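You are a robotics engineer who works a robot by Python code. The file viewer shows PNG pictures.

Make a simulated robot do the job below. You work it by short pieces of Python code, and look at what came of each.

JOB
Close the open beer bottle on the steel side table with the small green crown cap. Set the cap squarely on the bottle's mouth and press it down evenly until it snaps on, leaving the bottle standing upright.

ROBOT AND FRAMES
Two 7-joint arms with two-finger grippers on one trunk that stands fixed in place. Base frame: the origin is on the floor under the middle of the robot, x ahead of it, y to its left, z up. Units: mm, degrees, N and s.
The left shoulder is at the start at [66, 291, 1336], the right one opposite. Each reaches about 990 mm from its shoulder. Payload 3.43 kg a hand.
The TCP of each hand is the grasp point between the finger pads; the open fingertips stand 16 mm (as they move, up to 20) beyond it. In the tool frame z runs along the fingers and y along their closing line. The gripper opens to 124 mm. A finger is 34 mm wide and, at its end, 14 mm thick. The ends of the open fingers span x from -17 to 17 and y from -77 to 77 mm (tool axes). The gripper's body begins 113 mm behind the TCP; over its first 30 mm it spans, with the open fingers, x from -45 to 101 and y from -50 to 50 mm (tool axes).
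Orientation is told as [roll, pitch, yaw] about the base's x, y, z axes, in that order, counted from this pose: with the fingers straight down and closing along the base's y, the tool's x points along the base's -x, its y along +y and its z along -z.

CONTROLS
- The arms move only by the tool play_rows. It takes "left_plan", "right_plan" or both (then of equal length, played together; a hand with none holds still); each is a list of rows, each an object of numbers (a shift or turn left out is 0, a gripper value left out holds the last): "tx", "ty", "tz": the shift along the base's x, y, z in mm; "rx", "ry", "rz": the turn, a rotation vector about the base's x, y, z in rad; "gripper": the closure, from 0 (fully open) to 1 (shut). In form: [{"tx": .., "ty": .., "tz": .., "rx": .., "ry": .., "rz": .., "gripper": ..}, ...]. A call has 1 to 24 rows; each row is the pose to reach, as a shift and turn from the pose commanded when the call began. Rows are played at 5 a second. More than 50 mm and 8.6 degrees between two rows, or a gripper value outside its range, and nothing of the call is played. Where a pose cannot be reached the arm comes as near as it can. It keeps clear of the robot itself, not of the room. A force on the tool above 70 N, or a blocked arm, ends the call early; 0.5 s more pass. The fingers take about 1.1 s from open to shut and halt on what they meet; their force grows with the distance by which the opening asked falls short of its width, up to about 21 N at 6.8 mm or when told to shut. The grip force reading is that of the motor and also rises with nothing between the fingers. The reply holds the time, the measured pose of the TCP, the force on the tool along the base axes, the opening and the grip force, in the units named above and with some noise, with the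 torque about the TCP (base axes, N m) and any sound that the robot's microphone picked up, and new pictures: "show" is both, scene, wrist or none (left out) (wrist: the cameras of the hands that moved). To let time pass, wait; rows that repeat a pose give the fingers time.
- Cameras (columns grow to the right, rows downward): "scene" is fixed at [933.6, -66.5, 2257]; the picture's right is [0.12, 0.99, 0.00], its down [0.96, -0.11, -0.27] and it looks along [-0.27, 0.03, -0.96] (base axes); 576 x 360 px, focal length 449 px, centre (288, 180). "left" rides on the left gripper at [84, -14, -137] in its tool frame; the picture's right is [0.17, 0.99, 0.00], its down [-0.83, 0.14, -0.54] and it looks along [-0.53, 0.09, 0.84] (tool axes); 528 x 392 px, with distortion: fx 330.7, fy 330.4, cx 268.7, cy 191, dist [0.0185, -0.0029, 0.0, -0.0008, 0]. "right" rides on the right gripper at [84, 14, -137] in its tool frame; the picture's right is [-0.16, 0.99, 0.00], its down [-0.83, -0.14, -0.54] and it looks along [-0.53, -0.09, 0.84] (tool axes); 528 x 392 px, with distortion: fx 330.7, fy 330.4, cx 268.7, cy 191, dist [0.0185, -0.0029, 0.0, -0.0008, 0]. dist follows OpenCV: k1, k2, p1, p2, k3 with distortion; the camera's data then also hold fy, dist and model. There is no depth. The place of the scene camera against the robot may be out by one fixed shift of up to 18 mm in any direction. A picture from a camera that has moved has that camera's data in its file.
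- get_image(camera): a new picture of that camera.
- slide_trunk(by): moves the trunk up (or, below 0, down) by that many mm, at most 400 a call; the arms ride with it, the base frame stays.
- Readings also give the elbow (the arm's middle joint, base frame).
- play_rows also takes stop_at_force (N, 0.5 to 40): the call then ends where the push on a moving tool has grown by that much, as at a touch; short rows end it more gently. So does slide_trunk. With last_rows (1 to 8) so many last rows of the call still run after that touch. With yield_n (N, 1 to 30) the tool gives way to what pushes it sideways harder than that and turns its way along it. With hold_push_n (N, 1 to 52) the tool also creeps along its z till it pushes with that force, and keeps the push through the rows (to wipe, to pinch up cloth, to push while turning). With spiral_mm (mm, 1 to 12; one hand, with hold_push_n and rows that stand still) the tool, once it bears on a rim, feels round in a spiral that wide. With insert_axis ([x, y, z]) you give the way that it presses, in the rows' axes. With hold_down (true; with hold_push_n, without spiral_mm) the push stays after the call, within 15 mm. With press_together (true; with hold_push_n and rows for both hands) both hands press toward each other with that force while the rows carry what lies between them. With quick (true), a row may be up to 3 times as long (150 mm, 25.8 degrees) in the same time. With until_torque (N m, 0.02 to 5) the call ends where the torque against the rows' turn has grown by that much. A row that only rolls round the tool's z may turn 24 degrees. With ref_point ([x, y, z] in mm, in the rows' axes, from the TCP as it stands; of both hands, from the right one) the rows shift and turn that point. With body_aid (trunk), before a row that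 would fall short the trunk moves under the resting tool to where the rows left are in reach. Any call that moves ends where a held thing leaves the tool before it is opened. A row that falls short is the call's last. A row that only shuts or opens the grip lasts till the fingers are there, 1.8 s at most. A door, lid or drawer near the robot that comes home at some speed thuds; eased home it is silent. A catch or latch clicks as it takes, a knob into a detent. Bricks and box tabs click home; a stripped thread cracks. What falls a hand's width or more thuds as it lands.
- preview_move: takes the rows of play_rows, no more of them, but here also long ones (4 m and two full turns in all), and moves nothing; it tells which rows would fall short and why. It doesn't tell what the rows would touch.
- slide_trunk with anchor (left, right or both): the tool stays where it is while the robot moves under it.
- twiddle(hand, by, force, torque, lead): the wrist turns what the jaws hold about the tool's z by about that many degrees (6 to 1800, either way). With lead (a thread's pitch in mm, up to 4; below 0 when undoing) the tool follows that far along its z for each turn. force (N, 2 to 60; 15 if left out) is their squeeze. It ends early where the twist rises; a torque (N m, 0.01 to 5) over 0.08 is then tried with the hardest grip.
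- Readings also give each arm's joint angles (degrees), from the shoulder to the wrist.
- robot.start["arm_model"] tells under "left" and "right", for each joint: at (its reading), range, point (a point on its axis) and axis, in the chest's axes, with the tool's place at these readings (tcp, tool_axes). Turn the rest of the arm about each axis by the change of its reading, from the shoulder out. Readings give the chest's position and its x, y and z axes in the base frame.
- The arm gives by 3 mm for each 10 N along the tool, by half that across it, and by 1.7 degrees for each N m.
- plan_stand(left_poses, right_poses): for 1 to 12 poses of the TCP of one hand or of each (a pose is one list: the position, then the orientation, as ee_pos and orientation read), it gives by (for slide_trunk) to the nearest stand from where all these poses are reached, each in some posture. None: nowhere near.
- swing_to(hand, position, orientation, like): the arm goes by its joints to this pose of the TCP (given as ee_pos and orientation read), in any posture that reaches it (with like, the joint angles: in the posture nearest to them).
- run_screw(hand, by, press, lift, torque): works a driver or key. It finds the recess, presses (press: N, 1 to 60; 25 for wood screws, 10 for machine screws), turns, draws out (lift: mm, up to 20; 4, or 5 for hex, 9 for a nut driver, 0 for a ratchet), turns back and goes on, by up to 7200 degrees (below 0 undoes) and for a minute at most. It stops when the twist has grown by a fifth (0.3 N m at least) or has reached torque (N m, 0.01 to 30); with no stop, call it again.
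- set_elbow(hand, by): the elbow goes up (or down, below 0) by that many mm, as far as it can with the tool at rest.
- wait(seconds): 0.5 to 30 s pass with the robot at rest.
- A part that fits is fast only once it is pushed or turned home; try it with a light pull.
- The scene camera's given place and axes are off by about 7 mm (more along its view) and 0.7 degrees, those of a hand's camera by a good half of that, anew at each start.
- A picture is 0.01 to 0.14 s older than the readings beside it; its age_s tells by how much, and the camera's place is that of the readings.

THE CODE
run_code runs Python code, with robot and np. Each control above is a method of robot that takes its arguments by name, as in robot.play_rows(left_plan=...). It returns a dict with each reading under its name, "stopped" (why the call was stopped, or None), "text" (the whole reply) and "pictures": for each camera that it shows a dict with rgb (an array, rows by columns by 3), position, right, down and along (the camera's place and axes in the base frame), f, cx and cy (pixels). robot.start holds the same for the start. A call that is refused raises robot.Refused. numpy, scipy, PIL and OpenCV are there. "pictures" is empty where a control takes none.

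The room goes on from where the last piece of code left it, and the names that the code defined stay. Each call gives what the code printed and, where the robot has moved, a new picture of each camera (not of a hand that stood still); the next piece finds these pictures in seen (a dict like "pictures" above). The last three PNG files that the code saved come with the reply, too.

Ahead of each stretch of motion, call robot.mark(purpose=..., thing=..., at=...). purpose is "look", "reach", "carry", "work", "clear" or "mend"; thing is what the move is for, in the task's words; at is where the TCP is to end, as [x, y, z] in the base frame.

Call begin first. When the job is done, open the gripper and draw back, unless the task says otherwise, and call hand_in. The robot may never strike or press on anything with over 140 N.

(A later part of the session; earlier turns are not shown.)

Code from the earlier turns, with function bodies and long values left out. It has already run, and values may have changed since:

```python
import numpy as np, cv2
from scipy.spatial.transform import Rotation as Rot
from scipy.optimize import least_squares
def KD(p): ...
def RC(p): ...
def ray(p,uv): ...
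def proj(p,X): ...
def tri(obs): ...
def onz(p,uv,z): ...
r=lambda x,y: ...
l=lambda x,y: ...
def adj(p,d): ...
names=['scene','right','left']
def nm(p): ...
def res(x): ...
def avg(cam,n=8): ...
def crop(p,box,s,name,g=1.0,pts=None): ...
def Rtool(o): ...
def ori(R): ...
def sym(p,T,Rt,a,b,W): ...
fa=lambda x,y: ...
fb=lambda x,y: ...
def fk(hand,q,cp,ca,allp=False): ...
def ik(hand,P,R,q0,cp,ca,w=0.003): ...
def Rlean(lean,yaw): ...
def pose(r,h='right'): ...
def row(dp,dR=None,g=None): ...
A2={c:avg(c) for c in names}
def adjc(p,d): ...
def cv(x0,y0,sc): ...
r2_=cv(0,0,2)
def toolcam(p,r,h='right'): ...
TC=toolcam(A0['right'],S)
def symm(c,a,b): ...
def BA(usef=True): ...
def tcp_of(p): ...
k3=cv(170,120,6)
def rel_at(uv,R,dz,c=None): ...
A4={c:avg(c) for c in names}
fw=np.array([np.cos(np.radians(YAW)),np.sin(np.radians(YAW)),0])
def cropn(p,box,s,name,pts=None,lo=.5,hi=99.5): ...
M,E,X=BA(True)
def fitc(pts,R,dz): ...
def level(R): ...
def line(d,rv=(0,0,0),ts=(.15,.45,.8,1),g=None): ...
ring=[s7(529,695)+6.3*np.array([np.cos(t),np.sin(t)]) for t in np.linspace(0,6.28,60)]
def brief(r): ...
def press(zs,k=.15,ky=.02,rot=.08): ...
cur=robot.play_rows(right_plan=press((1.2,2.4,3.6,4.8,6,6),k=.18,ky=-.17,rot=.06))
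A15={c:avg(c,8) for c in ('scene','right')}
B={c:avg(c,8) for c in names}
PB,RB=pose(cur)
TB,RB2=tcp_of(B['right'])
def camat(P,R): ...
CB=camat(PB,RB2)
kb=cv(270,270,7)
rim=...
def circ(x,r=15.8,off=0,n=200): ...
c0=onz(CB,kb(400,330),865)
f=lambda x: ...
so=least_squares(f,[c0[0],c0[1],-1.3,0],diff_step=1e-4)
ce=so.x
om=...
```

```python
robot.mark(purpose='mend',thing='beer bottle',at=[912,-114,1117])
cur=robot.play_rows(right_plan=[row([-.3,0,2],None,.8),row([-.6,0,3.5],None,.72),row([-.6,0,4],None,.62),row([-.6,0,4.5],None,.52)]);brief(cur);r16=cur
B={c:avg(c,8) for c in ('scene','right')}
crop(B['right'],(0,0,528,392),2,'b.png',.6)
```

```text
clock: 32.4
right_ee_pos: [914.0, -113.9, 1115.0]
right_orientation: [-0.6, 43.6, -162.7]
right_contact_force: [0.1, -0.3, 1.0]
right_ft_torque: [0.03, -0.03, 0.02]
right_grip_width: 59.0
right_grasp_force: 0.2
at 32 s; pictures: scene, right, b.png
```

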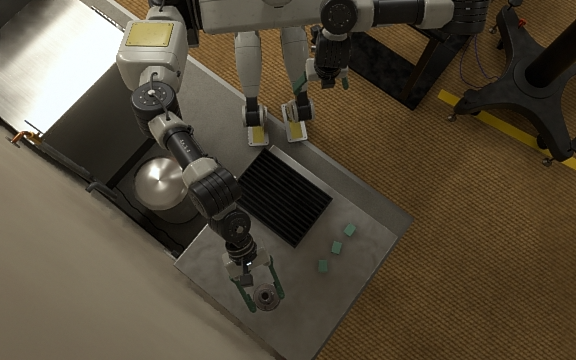

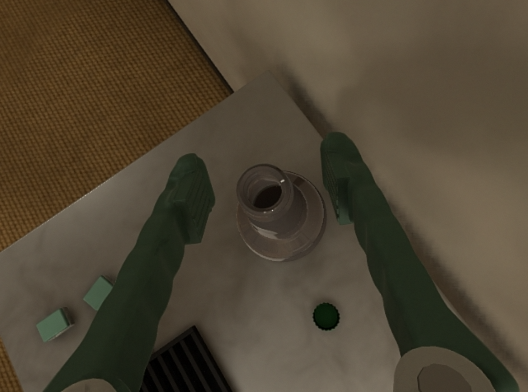

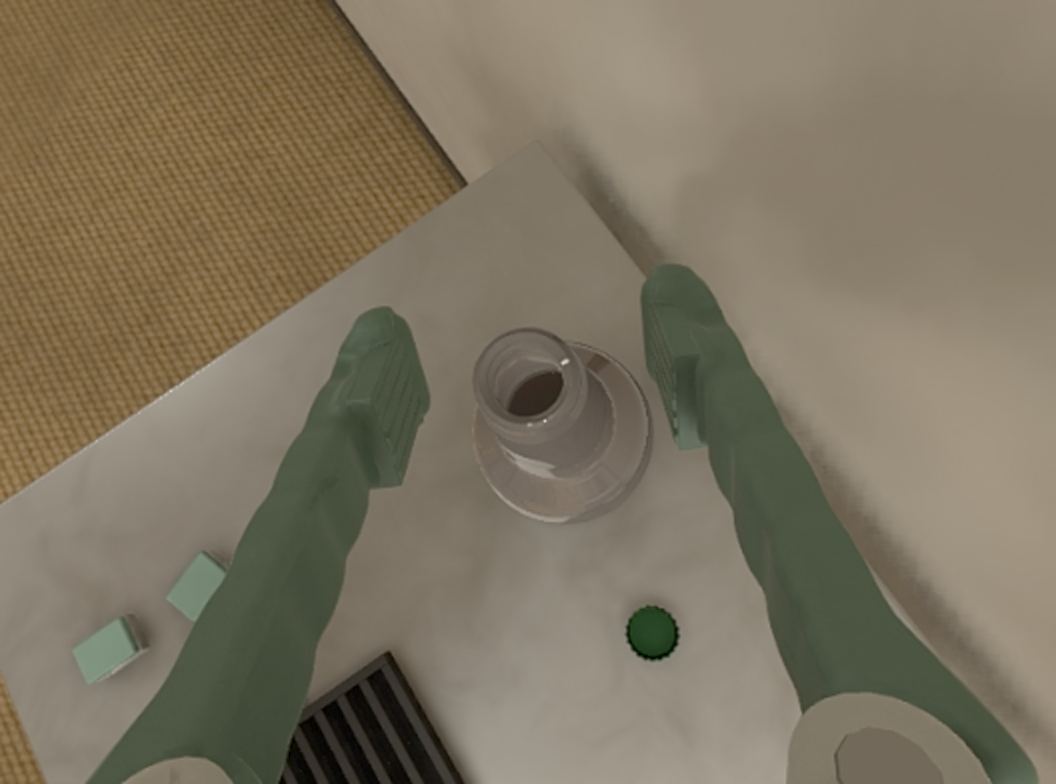

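```python
B={c:avg(c,20) for c in ('scene','right')}
PB,_=pose(cur);TB,RB=tcp_of(B['right']);CB=camat(PB,RB)
crop(B['right'],(302,292,352,342),18,'a.png',.45)
cropn(B['right'],(225,150,335,270),8,'b.png')
cropn(B['scene'],(232,252,292,316),16,'c.png',pts=ring)
print(onz(CB,r2_(652,632),853))
```

```text
[ 819.77 -172.88  853.  ]
at 32 s; pictures: a.png, b.png, c.png
```

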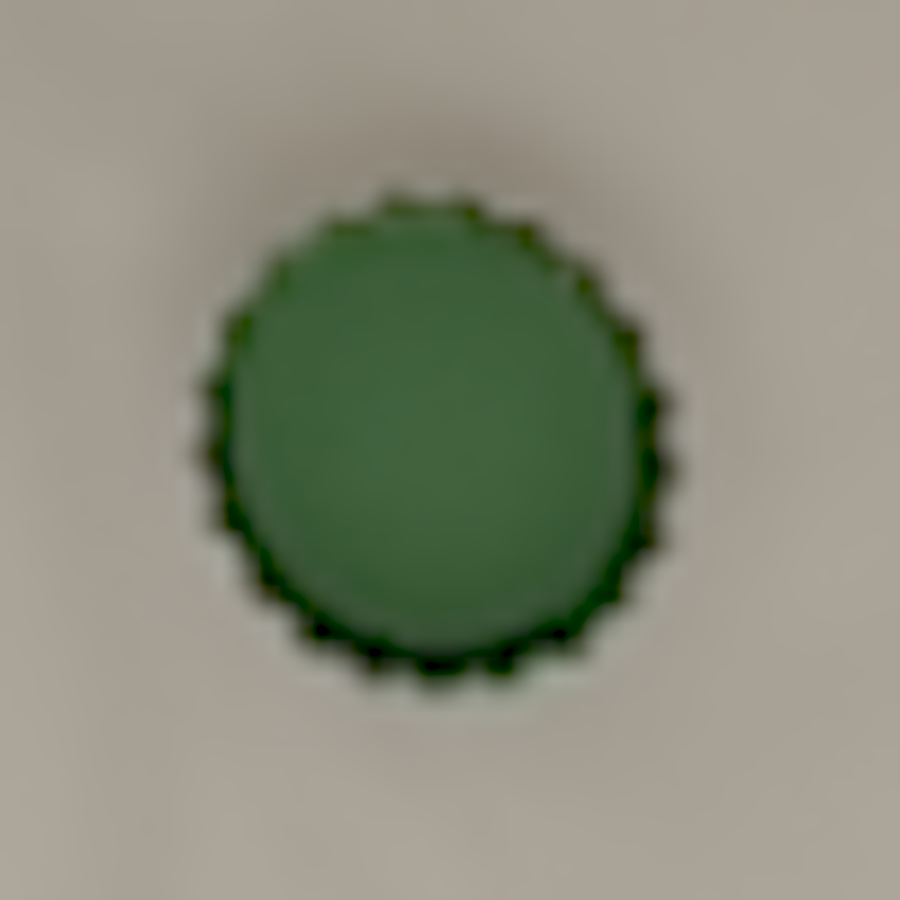

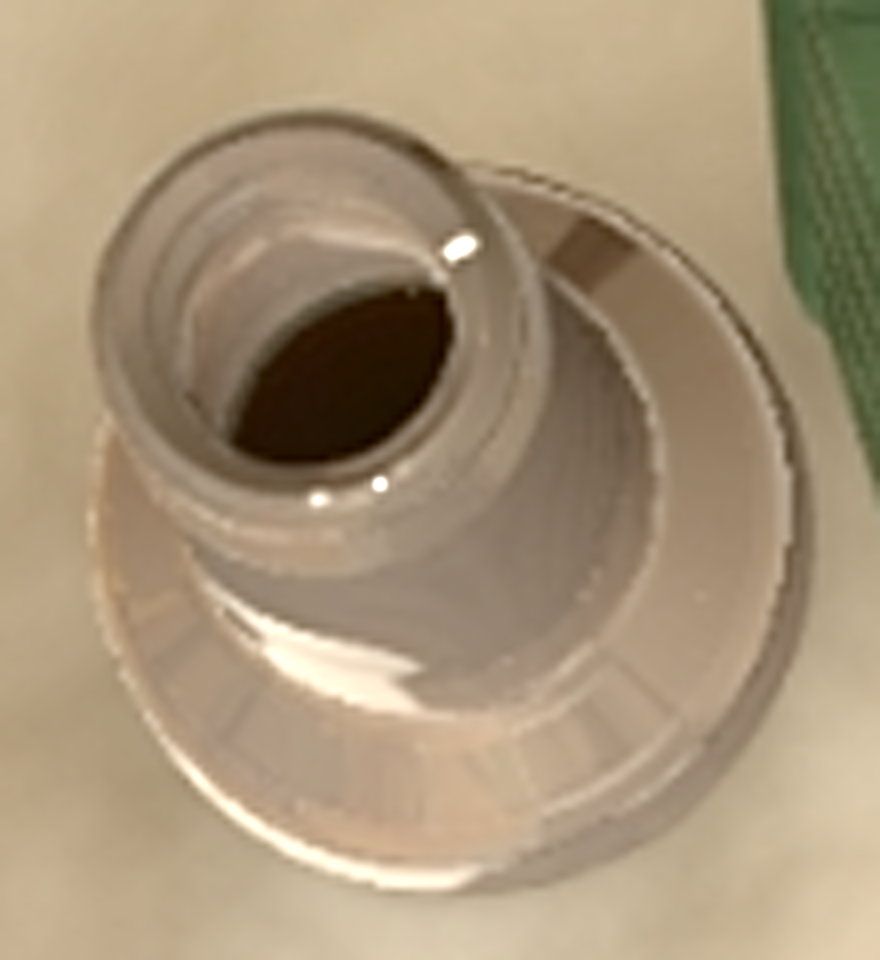

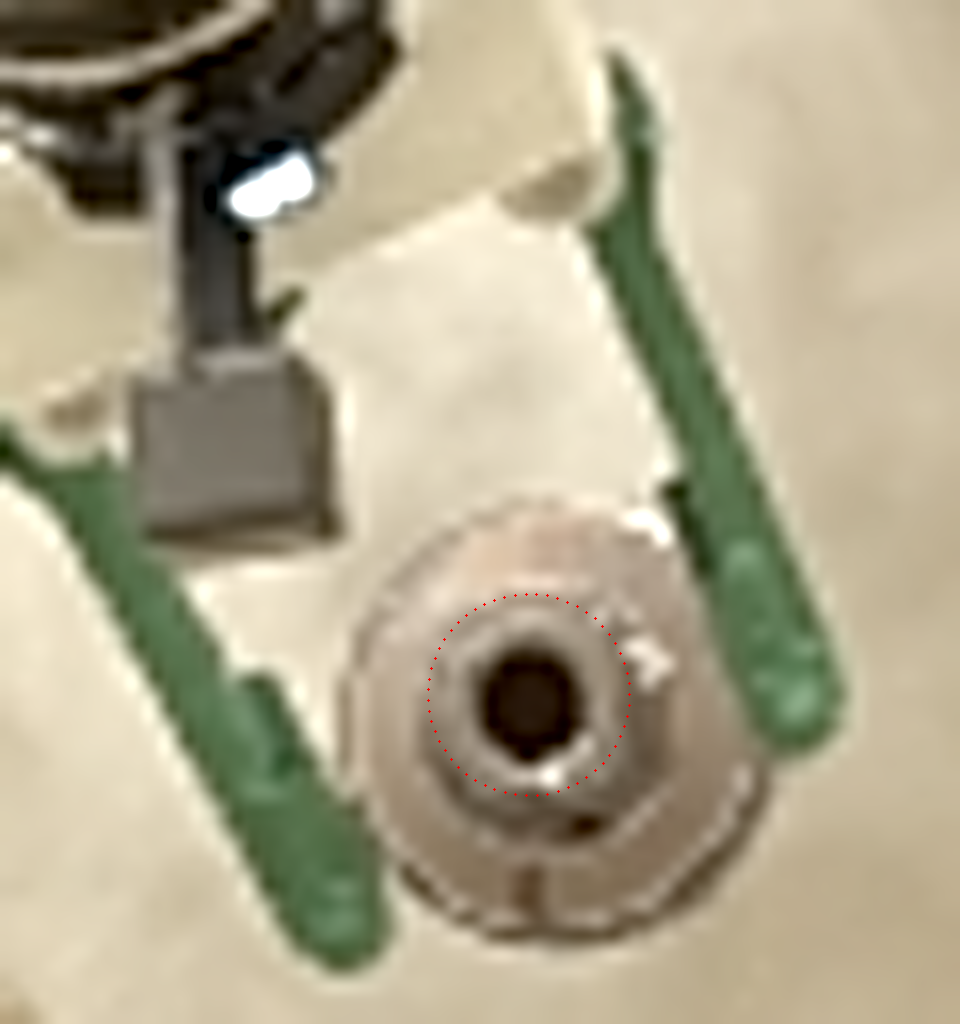

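```python
def bez(Pa,C1,C2,Pb,N,rv=(0,0,0),g=None):
    v=np.minimum(1,np.minimum(np.arange(1,N+1),np.arange(N,0,-1))/3.);ts=np.cumsum(v)/v.sum()
    return [row((1-t)**3*Pa+3*t*(1-t)**2*C1+3*t*t*(1-t)*C2+t**3*Pb-Pa,Rot.from_rotvec(np.array(rv)*t).as_matrix(),None if g is None else g(t)) for t in ts]
capP=onz(CB,r2_(652,632),853)-[1.5,2,0]
Pb=capP-3*fw;Pb[2]=897
rv=Rot.from_matrix(Rlean(45,17.5)@RB.T).as_rotvec()
rows=bez(PB,PB-95*fw,Pb+[0,0,150],Pb,14,rv,lambda t:.52+.11*max(0,2*t-1))
robot.mark(purpose='mend',thing='small green crown cap',at=[float(Pb[0]),float(Pb[1]),873])
pv=robot.preview_move(right_plan=rows);print(pv['text'])
if 'every row' in pv['text']:
    cur=robot.play_rows(right_plan=rows);brief(cur);r17=cur
    C={c:avg(c,8) for c in names};P17,_=pose(cur);T17,R17=tcp_of(C['right']);print(Pb,T17)
    crop(C['right'],(170,120,370,270),6,'a.png',.55)
```

```text
every row is in reach
clock: 35.7
right_ee_pos: [814.3, -176.6, 899.9]
right_orientation: [0.0, 44.8, -162.3]
right_contact_force: [0.0, -0.4, 0.1]
right_ft_torque: [-0.01, 0.01, 0.0]
right_grip_width: 45.9
right_grasp_force: 0.0
[ 815.41 -175.81  897.  ] [ 812.26 -178.16  898.89]
at 36 s; pictures: scene, right, a.png
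```

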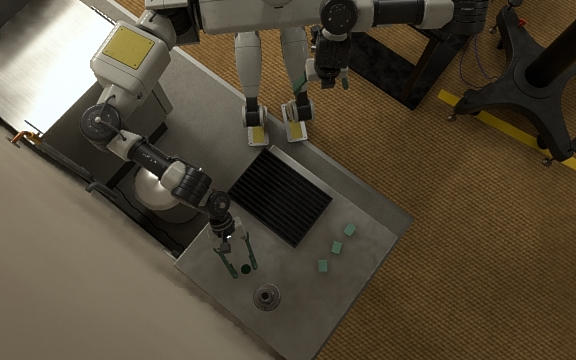

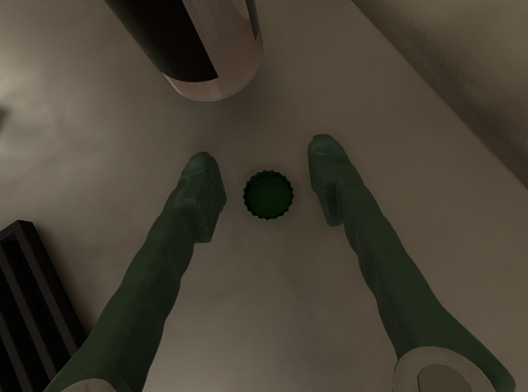

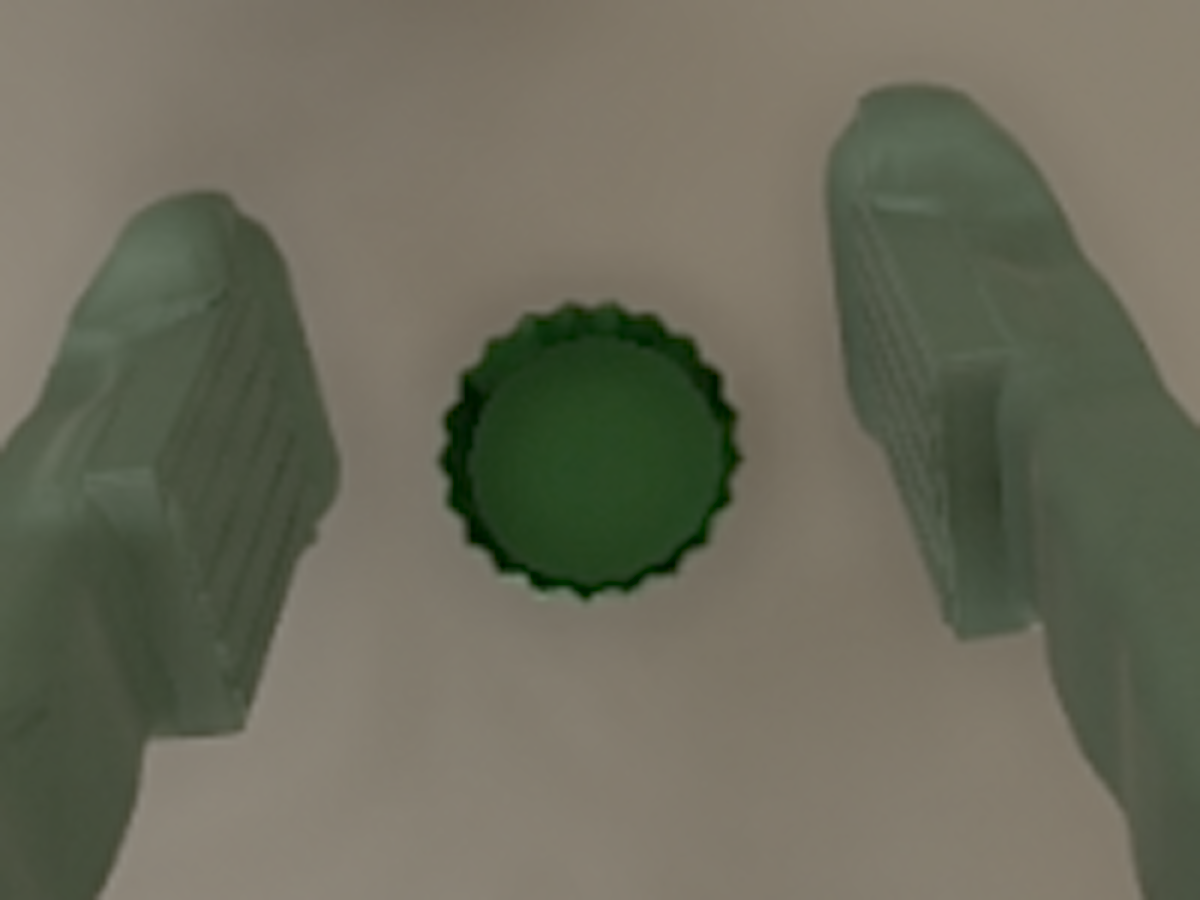

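```python
cp=np.array(cur['chest position']);ca=cur['chest axes'];q=np.array(cur['right_joint angles']);print(q)
def Rl(lean,yaw,roll=0): return Rlean(lean,yaw)@Rot.from_euler('z',roll,degrees=True).as_matrix()
for yaw in(5,17):
    qg,e=ik('right',np.array([810,-177,872]),Rl(66,yaw),q,cp,ca);print('grasp',yaw,qg.round(0),round(e,2),[p.round(0) for p in fk('right',qg,cp,ca,True)[2][3:6]])
for sg in(1,-1):
    qq=qg;print(sg)
    for t in np.linspace(0,1,9):
        P=np.array([810,-177,930])*(1-t)+t*np.array([800,-150,1130]);qq,e=ik('right',P,Rl(66+48*t,17,sg*180*t),qq,cp,ca);print(qq.round(0),round(e,1))
    qq,e=ik('right',np.array([903,-116,1100]),Rl(114,17,180),qq,cp,ca);print(' mouth',qq.round(0),round(e,1),[p.round(0) for p in fk('right',qq,cp,ca,True)[2][3:6]])
    for ln in(100,85,70,55,45):
        qq,e=ik('right',np.array([903,-116,1145]),Rl(ln,17,180),qq,cp,ca);print(' press',ln,qq.round(0),round(e,1))
crop(A2['left'],(60,260,260,392),5,'a.png',.6)
crop(A4['left'],(60,260,260,392),5,'b.png',.6)
crop(C['left'],(0,190,264,392),4,'c.png',.6)
```

```text
[126.7  33.8 -94.   89.6 -48.7 -25.1 -60.3]
grasp 5 [ 122.   34. -109.  100.  -14.  -56.  -64.] 0.0 [array([ 435., -484., 1115.]), array([ 564., -259., 1016.]), array([ 587., -197.,  972.])]
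grasp 17 [ 117.   41. -104.  100.   -5.  -41.  -82.] 0.0 [array([ 408., -520., 1094.]), array([ 561., -308., 1003.]), array([ 596., -243.,  972.])]
1
[ 122.   42. -100.  103.  -16.  -41.  -75.] 0.0
[117.  44. -95. 105.  -7. -44. -62.] 0.0
[112.  45. -91. 107.   3. -45. -51.] 0.0
[106.  45. -86. 108.  13. -45. -39.] 0.0
[101.  43. -81. 108.  21. -43. -27.] 0.0
[ 97.  41. -77. 107.  28. -39. -13.] 0.0
[ 93.  39. -72. 106.  33. -34.   3.] 0.0
[ 89.  36. -67. 105.  36. -29.  20.] 0.0
[ 86.  32. -62. 103.  37. -23.  38.] 0.0
 mouth [ 92.  20. -62.  76.  33. -11.  45.] 0.0 [array([ 419., -394.,  954.]), array([ 627., -211.,  959.]), array([ 689., -181., 1000.])]
 press 100 [ 98.  24. -57.  87.  12. -32.  51.] 0.0
 press 85 [103.  24. -50.  88. -16. -44.  65.] 0.0
 press 70 [111.  19. -41.  79. -48. -48.  80.] 0.0
 press 55 [123.  12. -41.  60. -70. -46.  90.] 0.0
 press 45 [133.   5. -41.  38. -76. -43.  86.] 0.0
-1
[ 122.   42. -100.  103.  -16.  -41.  -75.] 0.0
[ 126.   43. -108.  105.   -4.  -44. -101.] 0.0
[ 130.   42. -116.  107.    9.  -46. -127.] 0.0
[ 135.   39. -125.  107.   23.  -48. -153.] 0.0
[ 145.   30. -146.  107.   41.  -53. -172.] 0.0
[ 154.   24. -147.  109.   23.  -61. -172.] 32.5
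[ 159.   16. -147.  110.    4.  -74. -172.] 50.0
[ 149.    2. -147.  100.  -84. -100. -101.] 23.3
[ 150.    2. -147.   97.  -84. -104. -123.] 14.1
 mouth [ 148.   -4. -147.   80.  -34.  -81. -172.] 65.3 [array([ 468., -246., 1266.]), array([ 614.,  -96., 1086.]), array([ 655.,  -97., 1016.])]
 press 100 [ 159.   -3. -147.   87.  -34.  -64. -172.] 62.0
 press 85 [ 166.   -2. -147.   89.  -33.  -46. -172.] 66.6
 press 70 [ 170.   -3. -147.   86.  -32.  -27. -172.] 76.4
 press 55 [ 170.   -3. -147.   79.  -31.   -8. -172.] 92.0
 press 45 [ 170.   -2. -147.   73.  -29.    6. -172.] 103.5
at 36 s; pictures: a.png, b.png, c.png
```

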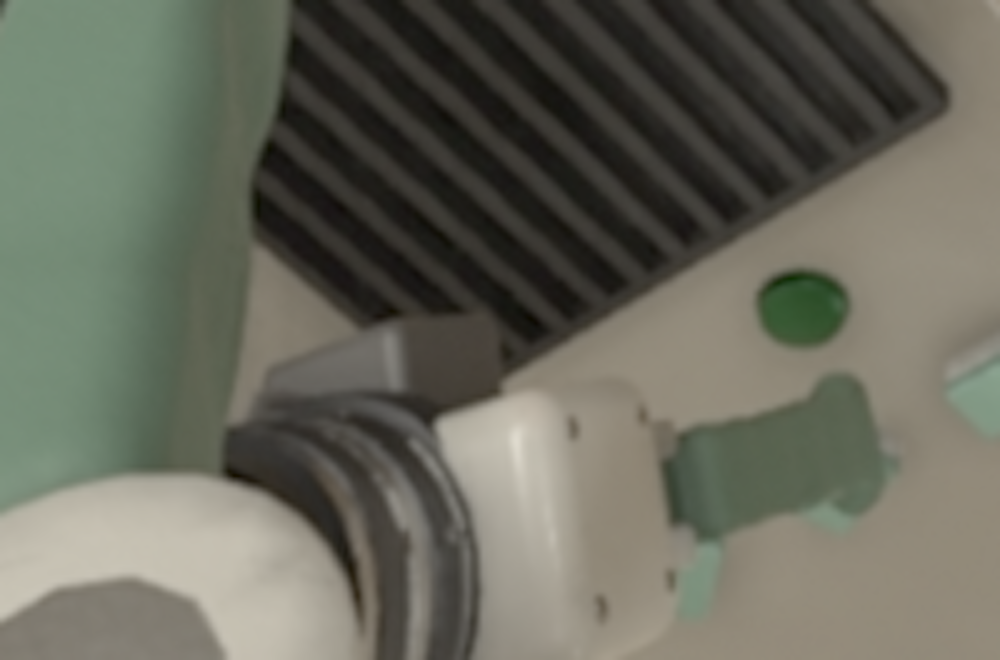

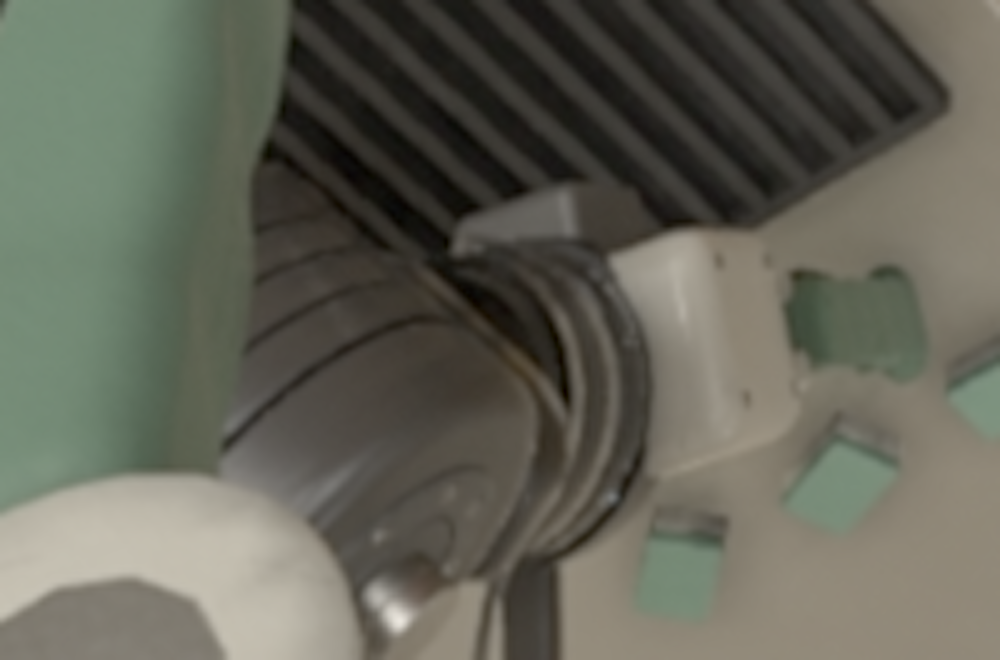

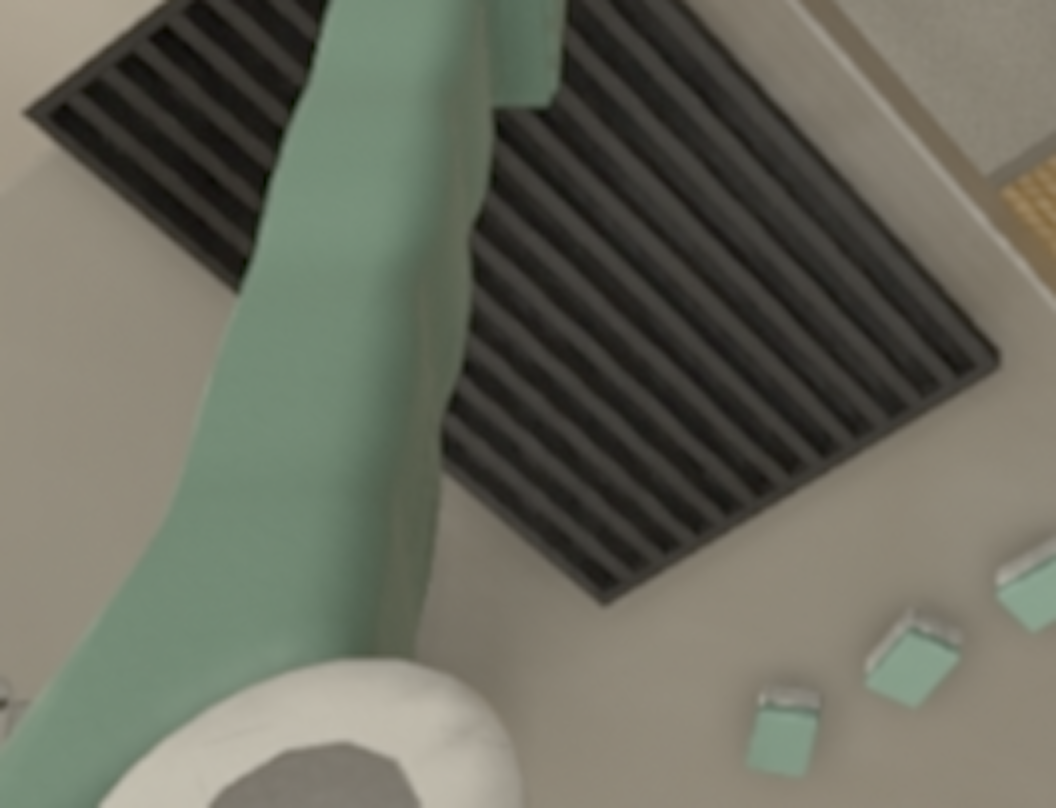

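```python
a=rel_at(k3(591,450),R17,856.3-P17[2]);b=rel_at(k3(597,462),R17,851-P17[2]);print(a,b)
capP=P17+(a+b)/2
def axes(yaw):
    f=np.array([np.cos(np.radians(yaw)),np.sin(np.radians(yaw)),0]);return f,np.cross([0,0,1],f)
f2,l2=axes(12)
Pb=capP-8.7*f2;Pb[2]=884
rv=Rot.from_matrix(Rl(65,12)@R17.T).as_rotvec()
rows=line(Pb-P17,rv,(.08,.25,.5,.75,.92,1))
robot.mark(purpose='mend',thing='small green crown cap',at=[float(Pb[0]),float(Pb[1]),872])
pv=robot.preview_move(right_plan=rows);print(pv['text'])
if 'every row' in pv['text']:
    cur=robot.play_rows(right_plan=rows);brief(cur);r18=cur;print(cur['right_joint angles'],cur['right_elbow'])
    C18={c:avg(c,8) for c in ('right',)};P18,_=pose(cur);T18,R18=tcp_of(C18['right']);print(Pb,T18)
    crop(C18['right'],(170,120,370,270),6,'a.png',.55)
```

```text
[  6.09   4.64 -43.6 ] [  5.85   4.55 -48.9 ]
every row is in reach
clock: 37.4
right_ee_pos: [810.9, -174.5, 882.6]
right_orientation: [0.0, 65.0, -168.0]
right_contact_force: [-0.2, -0.4, 0.0]
right_ft_torque: [0.0, -0.02, 0.0]
right_grip_width: 45.9
right_grasp_force: 0.0
[117.5, 38.8, -101.1, 100.2, -12.5, -47.7, -75.4] [417.3, -506.9, 1094.3]
[ 811.76 -173.81  884.  ] [ 810.81 -174.51  880.64]
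at 37 s; pictures: scene, right, a.png
```

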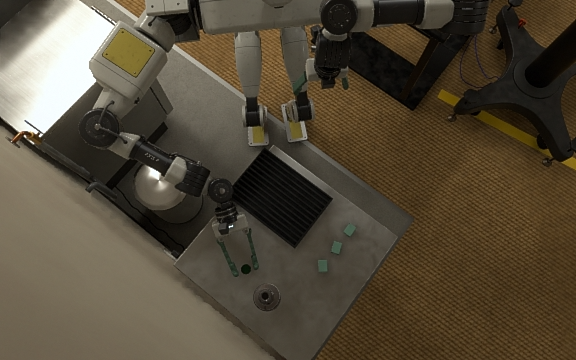

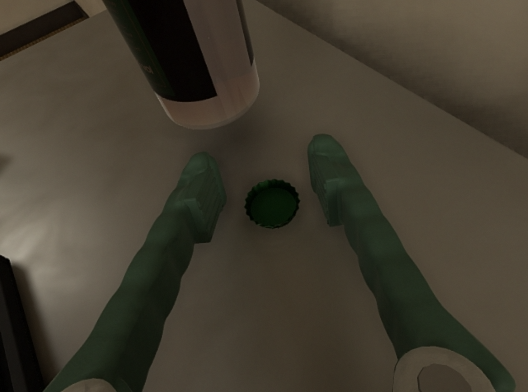

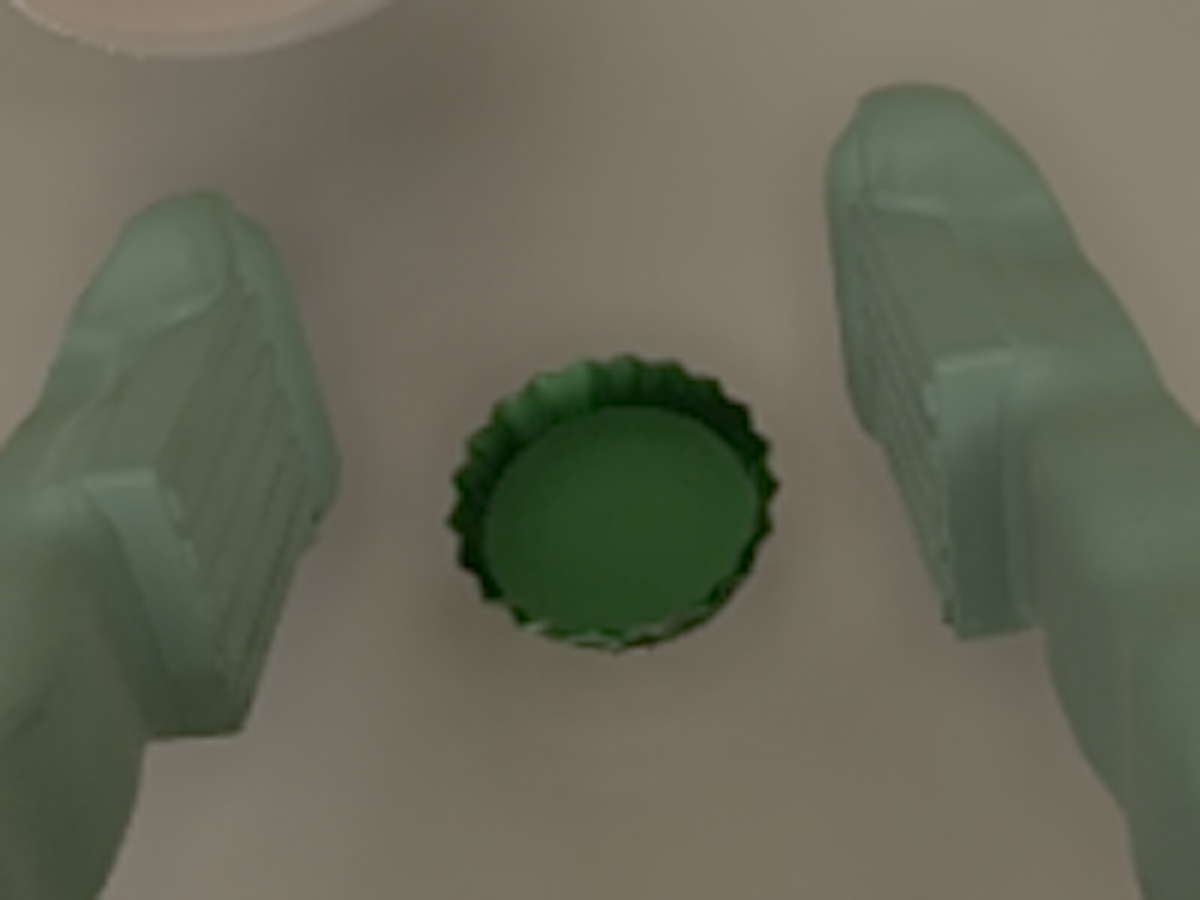

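```python
rim18=[k3(*z) for z in((446,521),(452,480),(468,438),(497,402),(536,375),(582,358),(630,354),(676,360),(718,379),(751,408),(772,445),(779,487),(773,530),(460,564),(482,600),(615,648))]
for z in(854,856,858):
    x,e=fitc(rim18,R18,z-P18[2]);print(z,x[:2]@f2[:2],x[:2]@l2[:2],x[2],e,x[:2]+P18[:2])
x,e=fitc(rim18,R18,856.5-P18[2]);d=np.r_[x[:2],0]-8.7*f2;print(d,capP)
if np.linalg.norm(d)<3.5:
    cur=robot.play_rows(right_plan=[row(d*min(1,z/5)+[0,0,-z]) for z in(3,6,8,9,10,11,12,13,14,15,16,17)],stop_at_force=2.5);brief(cur);r19=cur
    C19={c:avg(c,8) for c in ('right',)};P19,_=pose(cur);T19,R19=tcp_of(C19['right'])
    crop(C19['right'],(170,120,370,270),6,'a.png',.55)
```

```text
854 10.231304221832946 -0.06430035604135262 16.525885094483247 0.12303708697532727 [ 820.92 -172.44]
856 9.026120402949505 -0.26052151521505396 16.326872180700832 0.12155541327842262 [ 819.78 -172.88]
858 7.820936589725316 -0.4567426736951599 16.127859265415545 0.12007373958151676 [ 818.64 -173.32]
[ 0.09 -0.3   0.  ] [ 820.27 -172.    853.65]
clock: 39.3
right_ee_pos: [811.8, -173.8, 871.8]
right_orientation: [0.0, 65.1, -167.9]
right_contact_force: [0.4, -0.3, -0.3]
right_ft_torque: [0.0, -0.02, 0.03]
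right_grip_width: 45.9
right_grasp_force: 0.0
stopped in row 7 (right hand): the force on the tool changed by as much as was asked; the commanded pose now lies on the row's line, as far along as the tool got
at 39 s; pictures: scene, right, a.png
```

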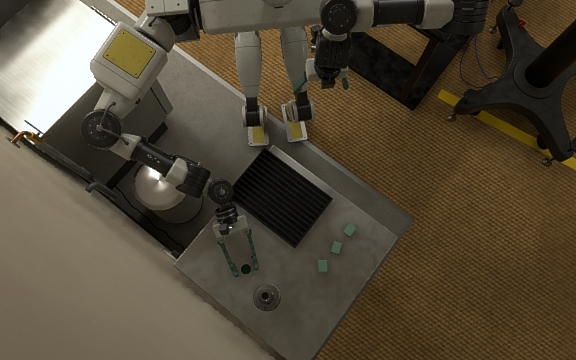

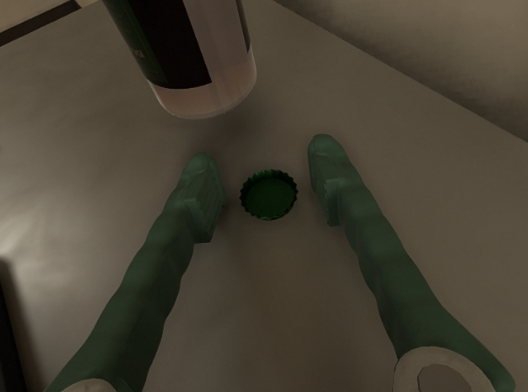

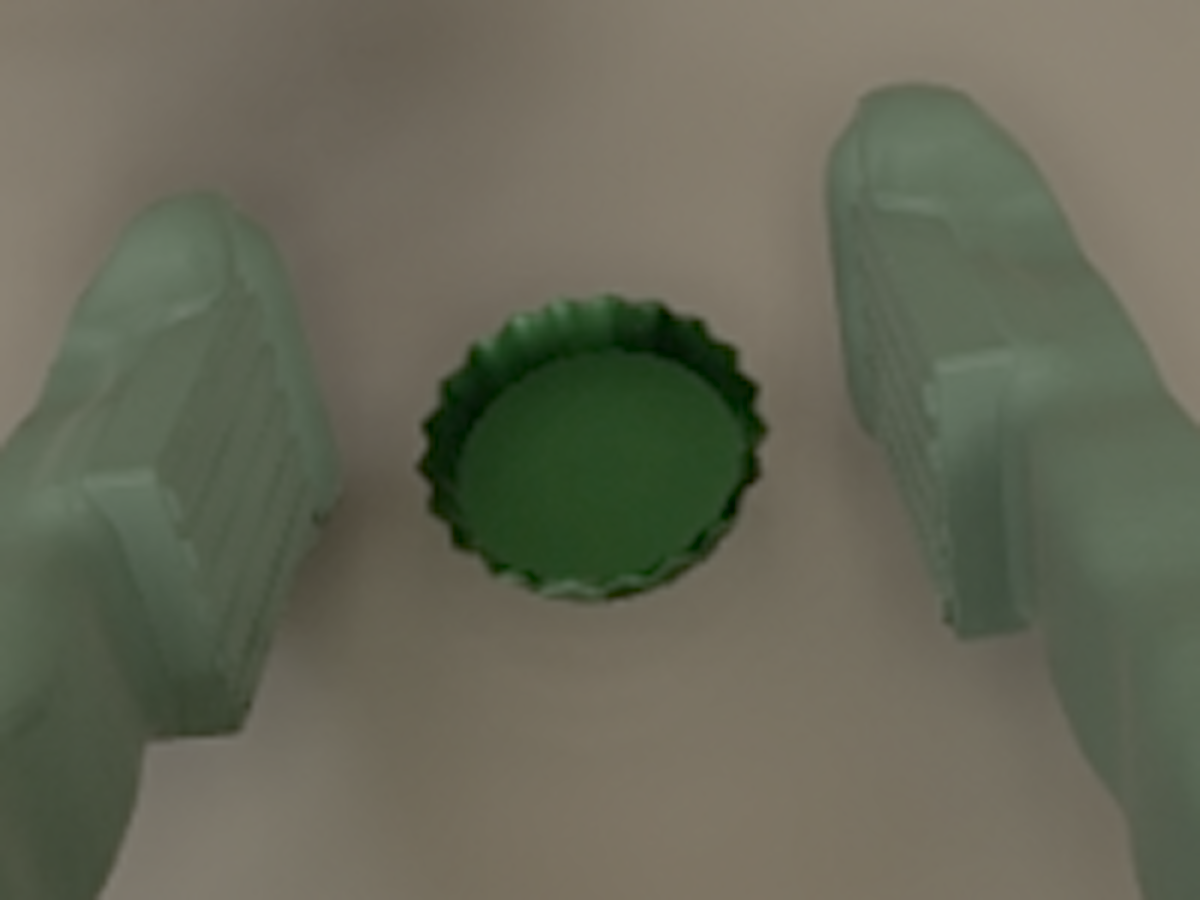

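```python
cur=robot.play_rows(right_plan=[row([0,0,0],None,g) for g in(.7,.76,.84)]);brief(cur);r20=cur
C20={c:avg(c) for c in ['right']};P20,_=pose(cur)
T20,R20=tcp_of(C20['right']);print(T20,ori(R20))
crop(C20['right'],(170,120,370,270),6,'a.png',.55)
```

```text
clock: 40.4
right_ee_pos: [811.8, -173.7, 871.6]
right_orientation: [-0.1, 65.1, -168.0]
right_contact_force: [-0.1, 1.1, 1.0]
right_mean force: [-0.12, 0.17, 0.25]
right_ft_torque: [0.01, -0.02, -0.04]
right_grip_width: 31.0
right_grasp_force: 19.1
[ 811.02 -174.02  872.1 ] [  -0.21   65.   -168.09]
at 40 s; pictures: scene, right, a.png
```

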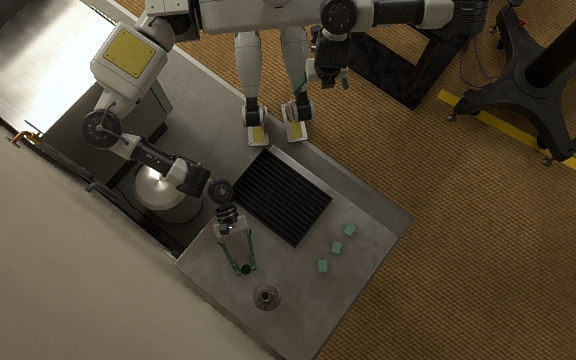

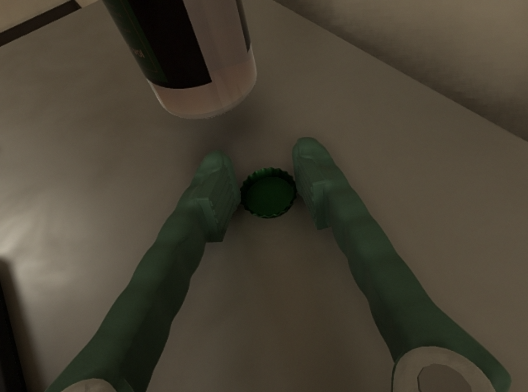

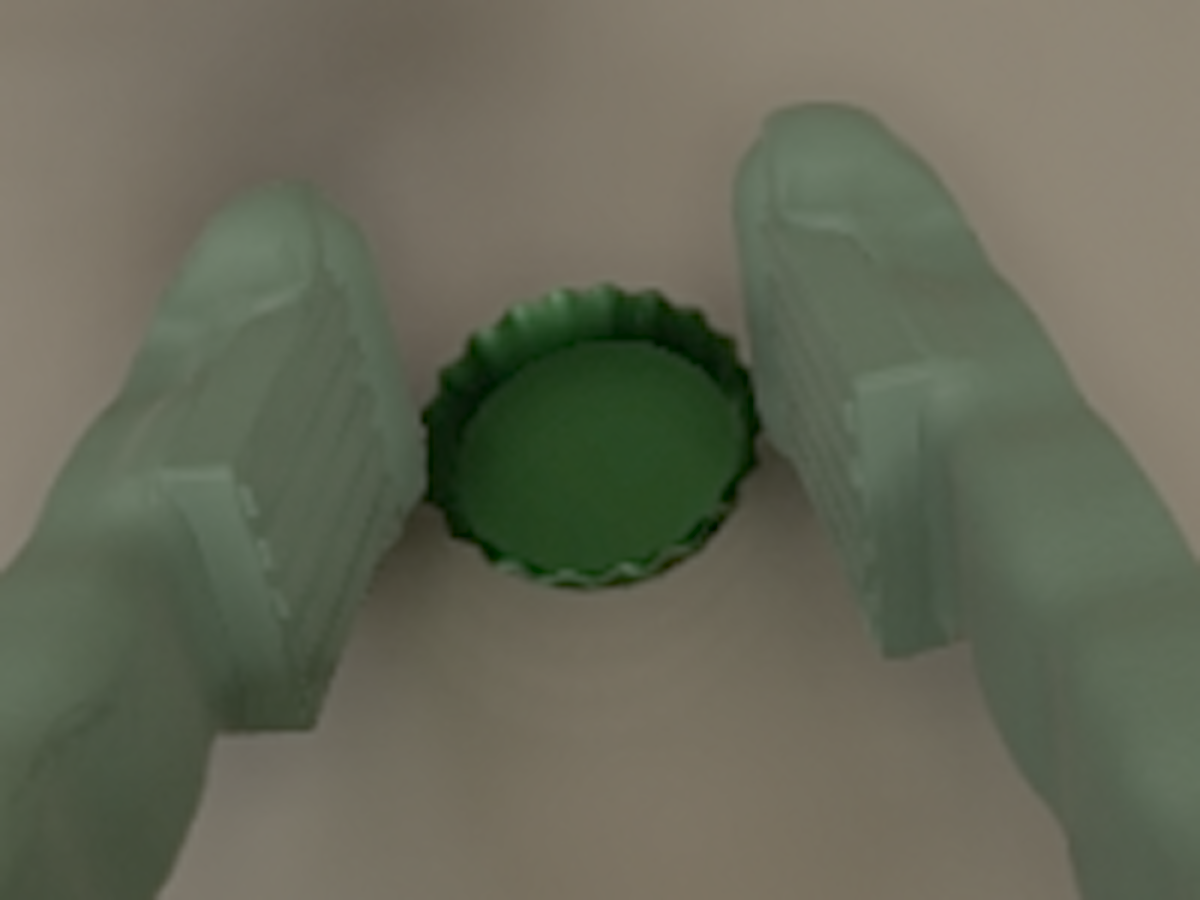

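```python
robot.mark(purpose='mend',thing='small green crown cap',at=[820,-140,1110])
cur=robot.play_rows(right_plan=[row(p) for p in([0,0,5],[-1,0,15],[-3,0,28],[-7,0,45])]);brief(cur);r21=cur
C21={c:avg(c,16) for c in ['right']};P21,_=pose(cur);T21,R21=tcp_of(C21['right'])
crop(C21['right'],(232,160,307,225),14,'a.png',.5)
crop(C19['right'],(232,160,307,225),14,'b.png',.5)
```

```text
clock: 41.8
right_ee_pos: [805.0, -171.9, 916.7]
right_orientation: [-0.1, 65.1, -168.0]
right_contact_force: [0.3, -0.8, -0.7]
right_ft_torque: [0.03, -0.02, -0.01]
right_grip_width: 31.0
right_grasp_force: 18.7
at 42 s; pictures: scene, right, a.png, b.png
```

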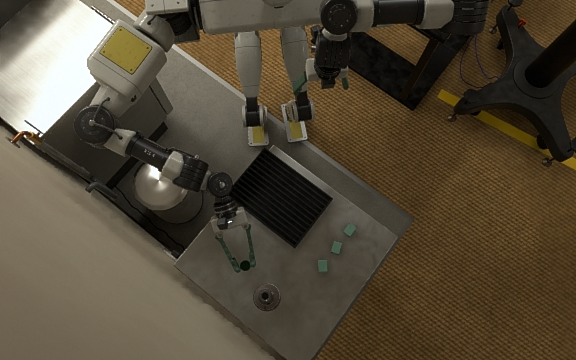

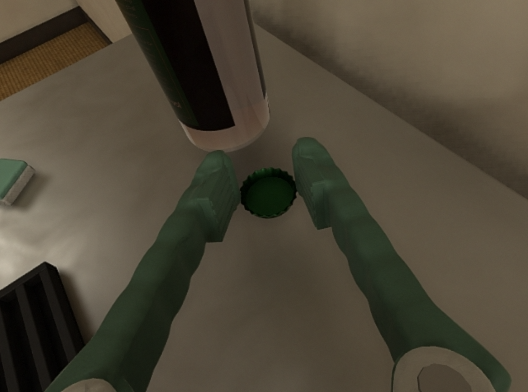

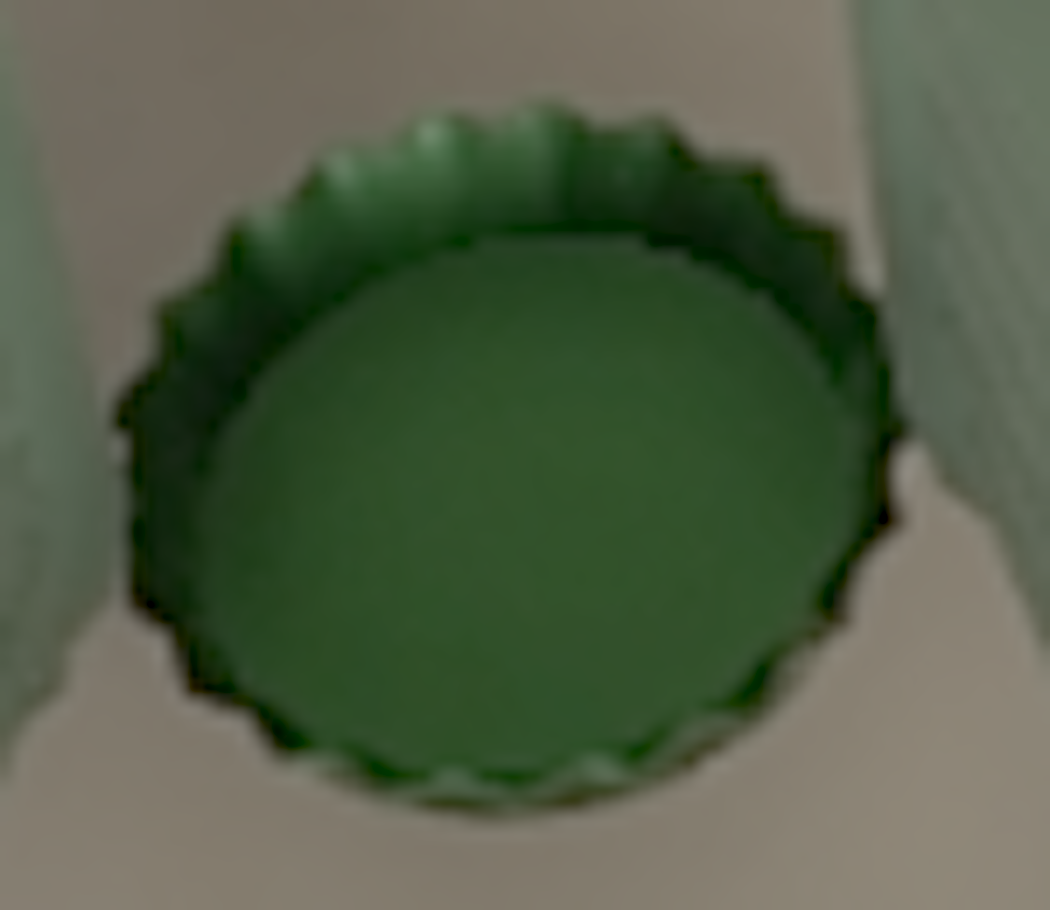

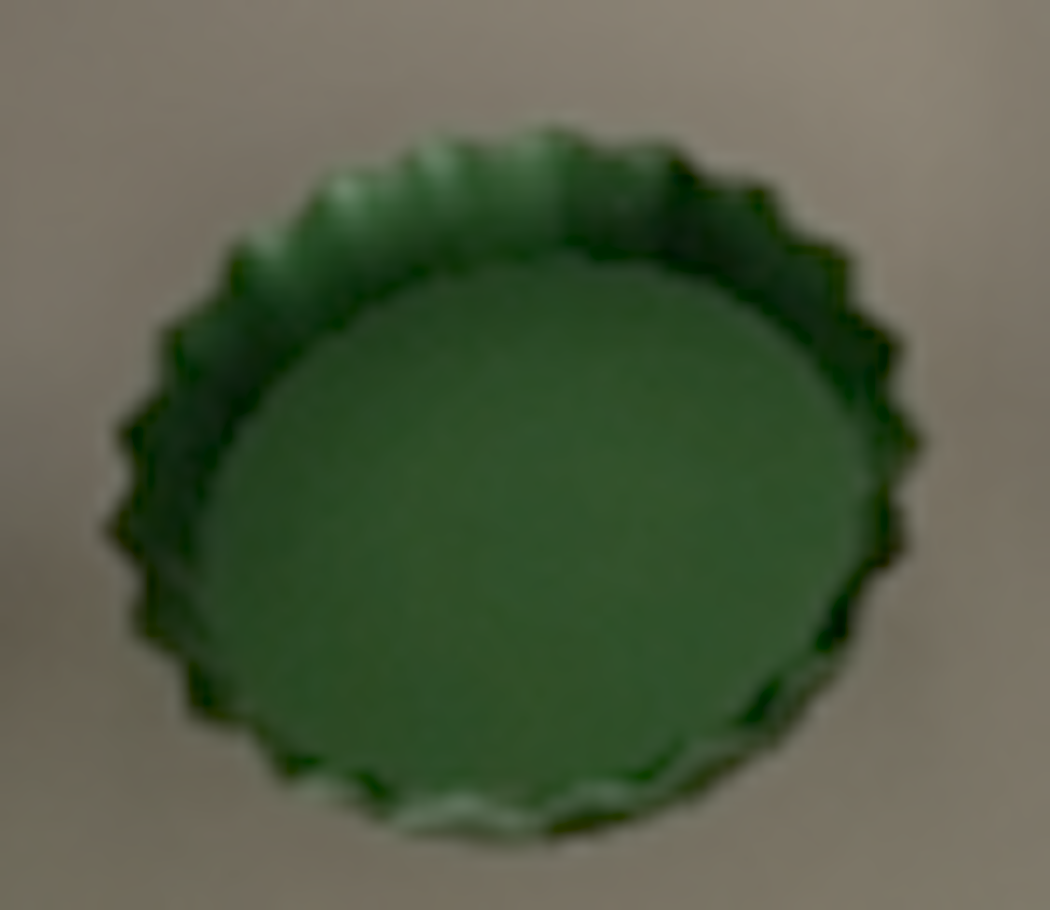

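```python
c21=cv(232,160,14)
rim21=[c21(*z) for z in((112,412),(160,308),(232,222),(328,155),(436,114),(552,100),(662,118),(762,162),(838,228),(908,430),(898,525),(847,620),(190,692),(135,603),(282,754))]
x,e=fitc(rim21,R20,856.5-P20[2]);print(x,e)
rim_tool=R20.T@np.r_[x[:2],856.5-P20[2]];n_tool=R20.T@[0,0,-1.];print(rim_tool,n_tool)
Rm=Rl(115,18,180);print(Rm@n_tool,Rm@rim_tool)
MO3=np.array([913,-113.3,1120.]);Pb=MO3-Rm@rim_tool-70*fw+[0,0,28];print(Pb)
Pa=P21;C1=Pa+[-25,0,130];C2=Pb+[-55,-20,0]
N=27;v=np.minimum(1,np.minimum(np.arange(1,N+1),np.arange(N,0,-1))/3.);ts=np.cumsum(v)/v.sum()
path=[((1-t)**3*Pa+3*t*(1-t)**2*C1+3*t*t*(1-t)*C2+t**3*Pb,Rl(65+50*t,12+6*t,180*t)) for t in ts]
corn=np.array([[a,b,c_] for a in(-45,101) for b in(-50,50) for c_ in(-113,-150)]+[[a,b,20] for a in(-17,17) for b in(-32,32)]+[[-5,0,32]])
for P,R in path[::3]+path[-1:]:
    W=P+corn@R.T;print(P.round(0),'zmin',W[:,2].min().round(0),'axis dist',np.linalg.norm(W[:,:2]-MO3[:2],axis=1).min().round(0),'wrist z',(P-245*R[:,2])[2].round(0))
rows=[row(P-Pa,R@R21.T) for P,R in path[:19]]
pv=robot.preview_move(right_plan=rows);print(pv['text'])
if 'every row' in pv['text']:
    robot.mark(purpose='mend',thing='small green crown cap',at=Pb.tolist())
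    cur=robot.play_rows(right_plan=rows);brief(cur);r22=cur;print(cur['right_joint angles'],cur['right_elbow'])
    print([p.round(0) for p in fk('right',cur['right_joint angles'],np.array(cur['chest position']),cur['chest axes'],True)[2][3:]])
```

```text
[ 9.28  2.22 16.14] 0.11761095702146018
[-9.65 -0.21 15.03] [-0.91  0.    0.42]
[-0.  0.  1.] [ 9.14  2.75 15.1 ]
[ 837.29 -137.68 1132.9 ]
[ 804. -172.  922.] zmin 897.0 axis dist 93.0 wrist z 1023.0
[ 797. -171.  962.] zmin 929.0 axis dist 98.0 wrist z 1041.0
[ 792. -170. 1002.] zmin 962.0 axis dist 103.0 wrist z 1057.0
[ 790. -167. 1038.] zmin 988.0 axis dist 102.0 wrist z 1068.0
[ 791. -163. 1069.] zmin 1018.0 axis dist 100.0 wrist z 1073.0
[ 795. -158. 1094.] zmin 1003.0 axis dist 94.0 wrist z 1073.0
[ 803. -153. 1114.] zmin 984.0 axis dist 86.0 wrist z 1067.0
[ 815. -147. 1126.] zmin 975.0 axis dist 74.0 wrist z 1055.0
[ 831. -140. 1132.] zmin 976.0 axis dist 59.0 wrist z 1037.0
[ 837. -138. 1133.] zmin 978.0 axis dist 53.0 wrist z 1029.0
every row is in reach
clock: 46.0
right_ee_pos: [803.4, -156.3, 1115.0]
right_orientation: [-104.2, -39.1, 115.5]
right_contact_force: [-0.6, 0.5, 1.1]
right_ft_torque: [0.0, 0.05, -0.02]
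right_grip_width: 31.0
right_grasp_force: 19.1
[94.9, 38.7, -68.4, 108.5, 27.5, -39.3, -0.6] [384.3, -504.8, 998.7]
[array([ 382., -508.,  994.]), array([ 531., -276., 1022.]), array([ 572., -223., 1066.]), array([ 624., -208., 1077.])]
at 46 s; pictures: scene, right
```

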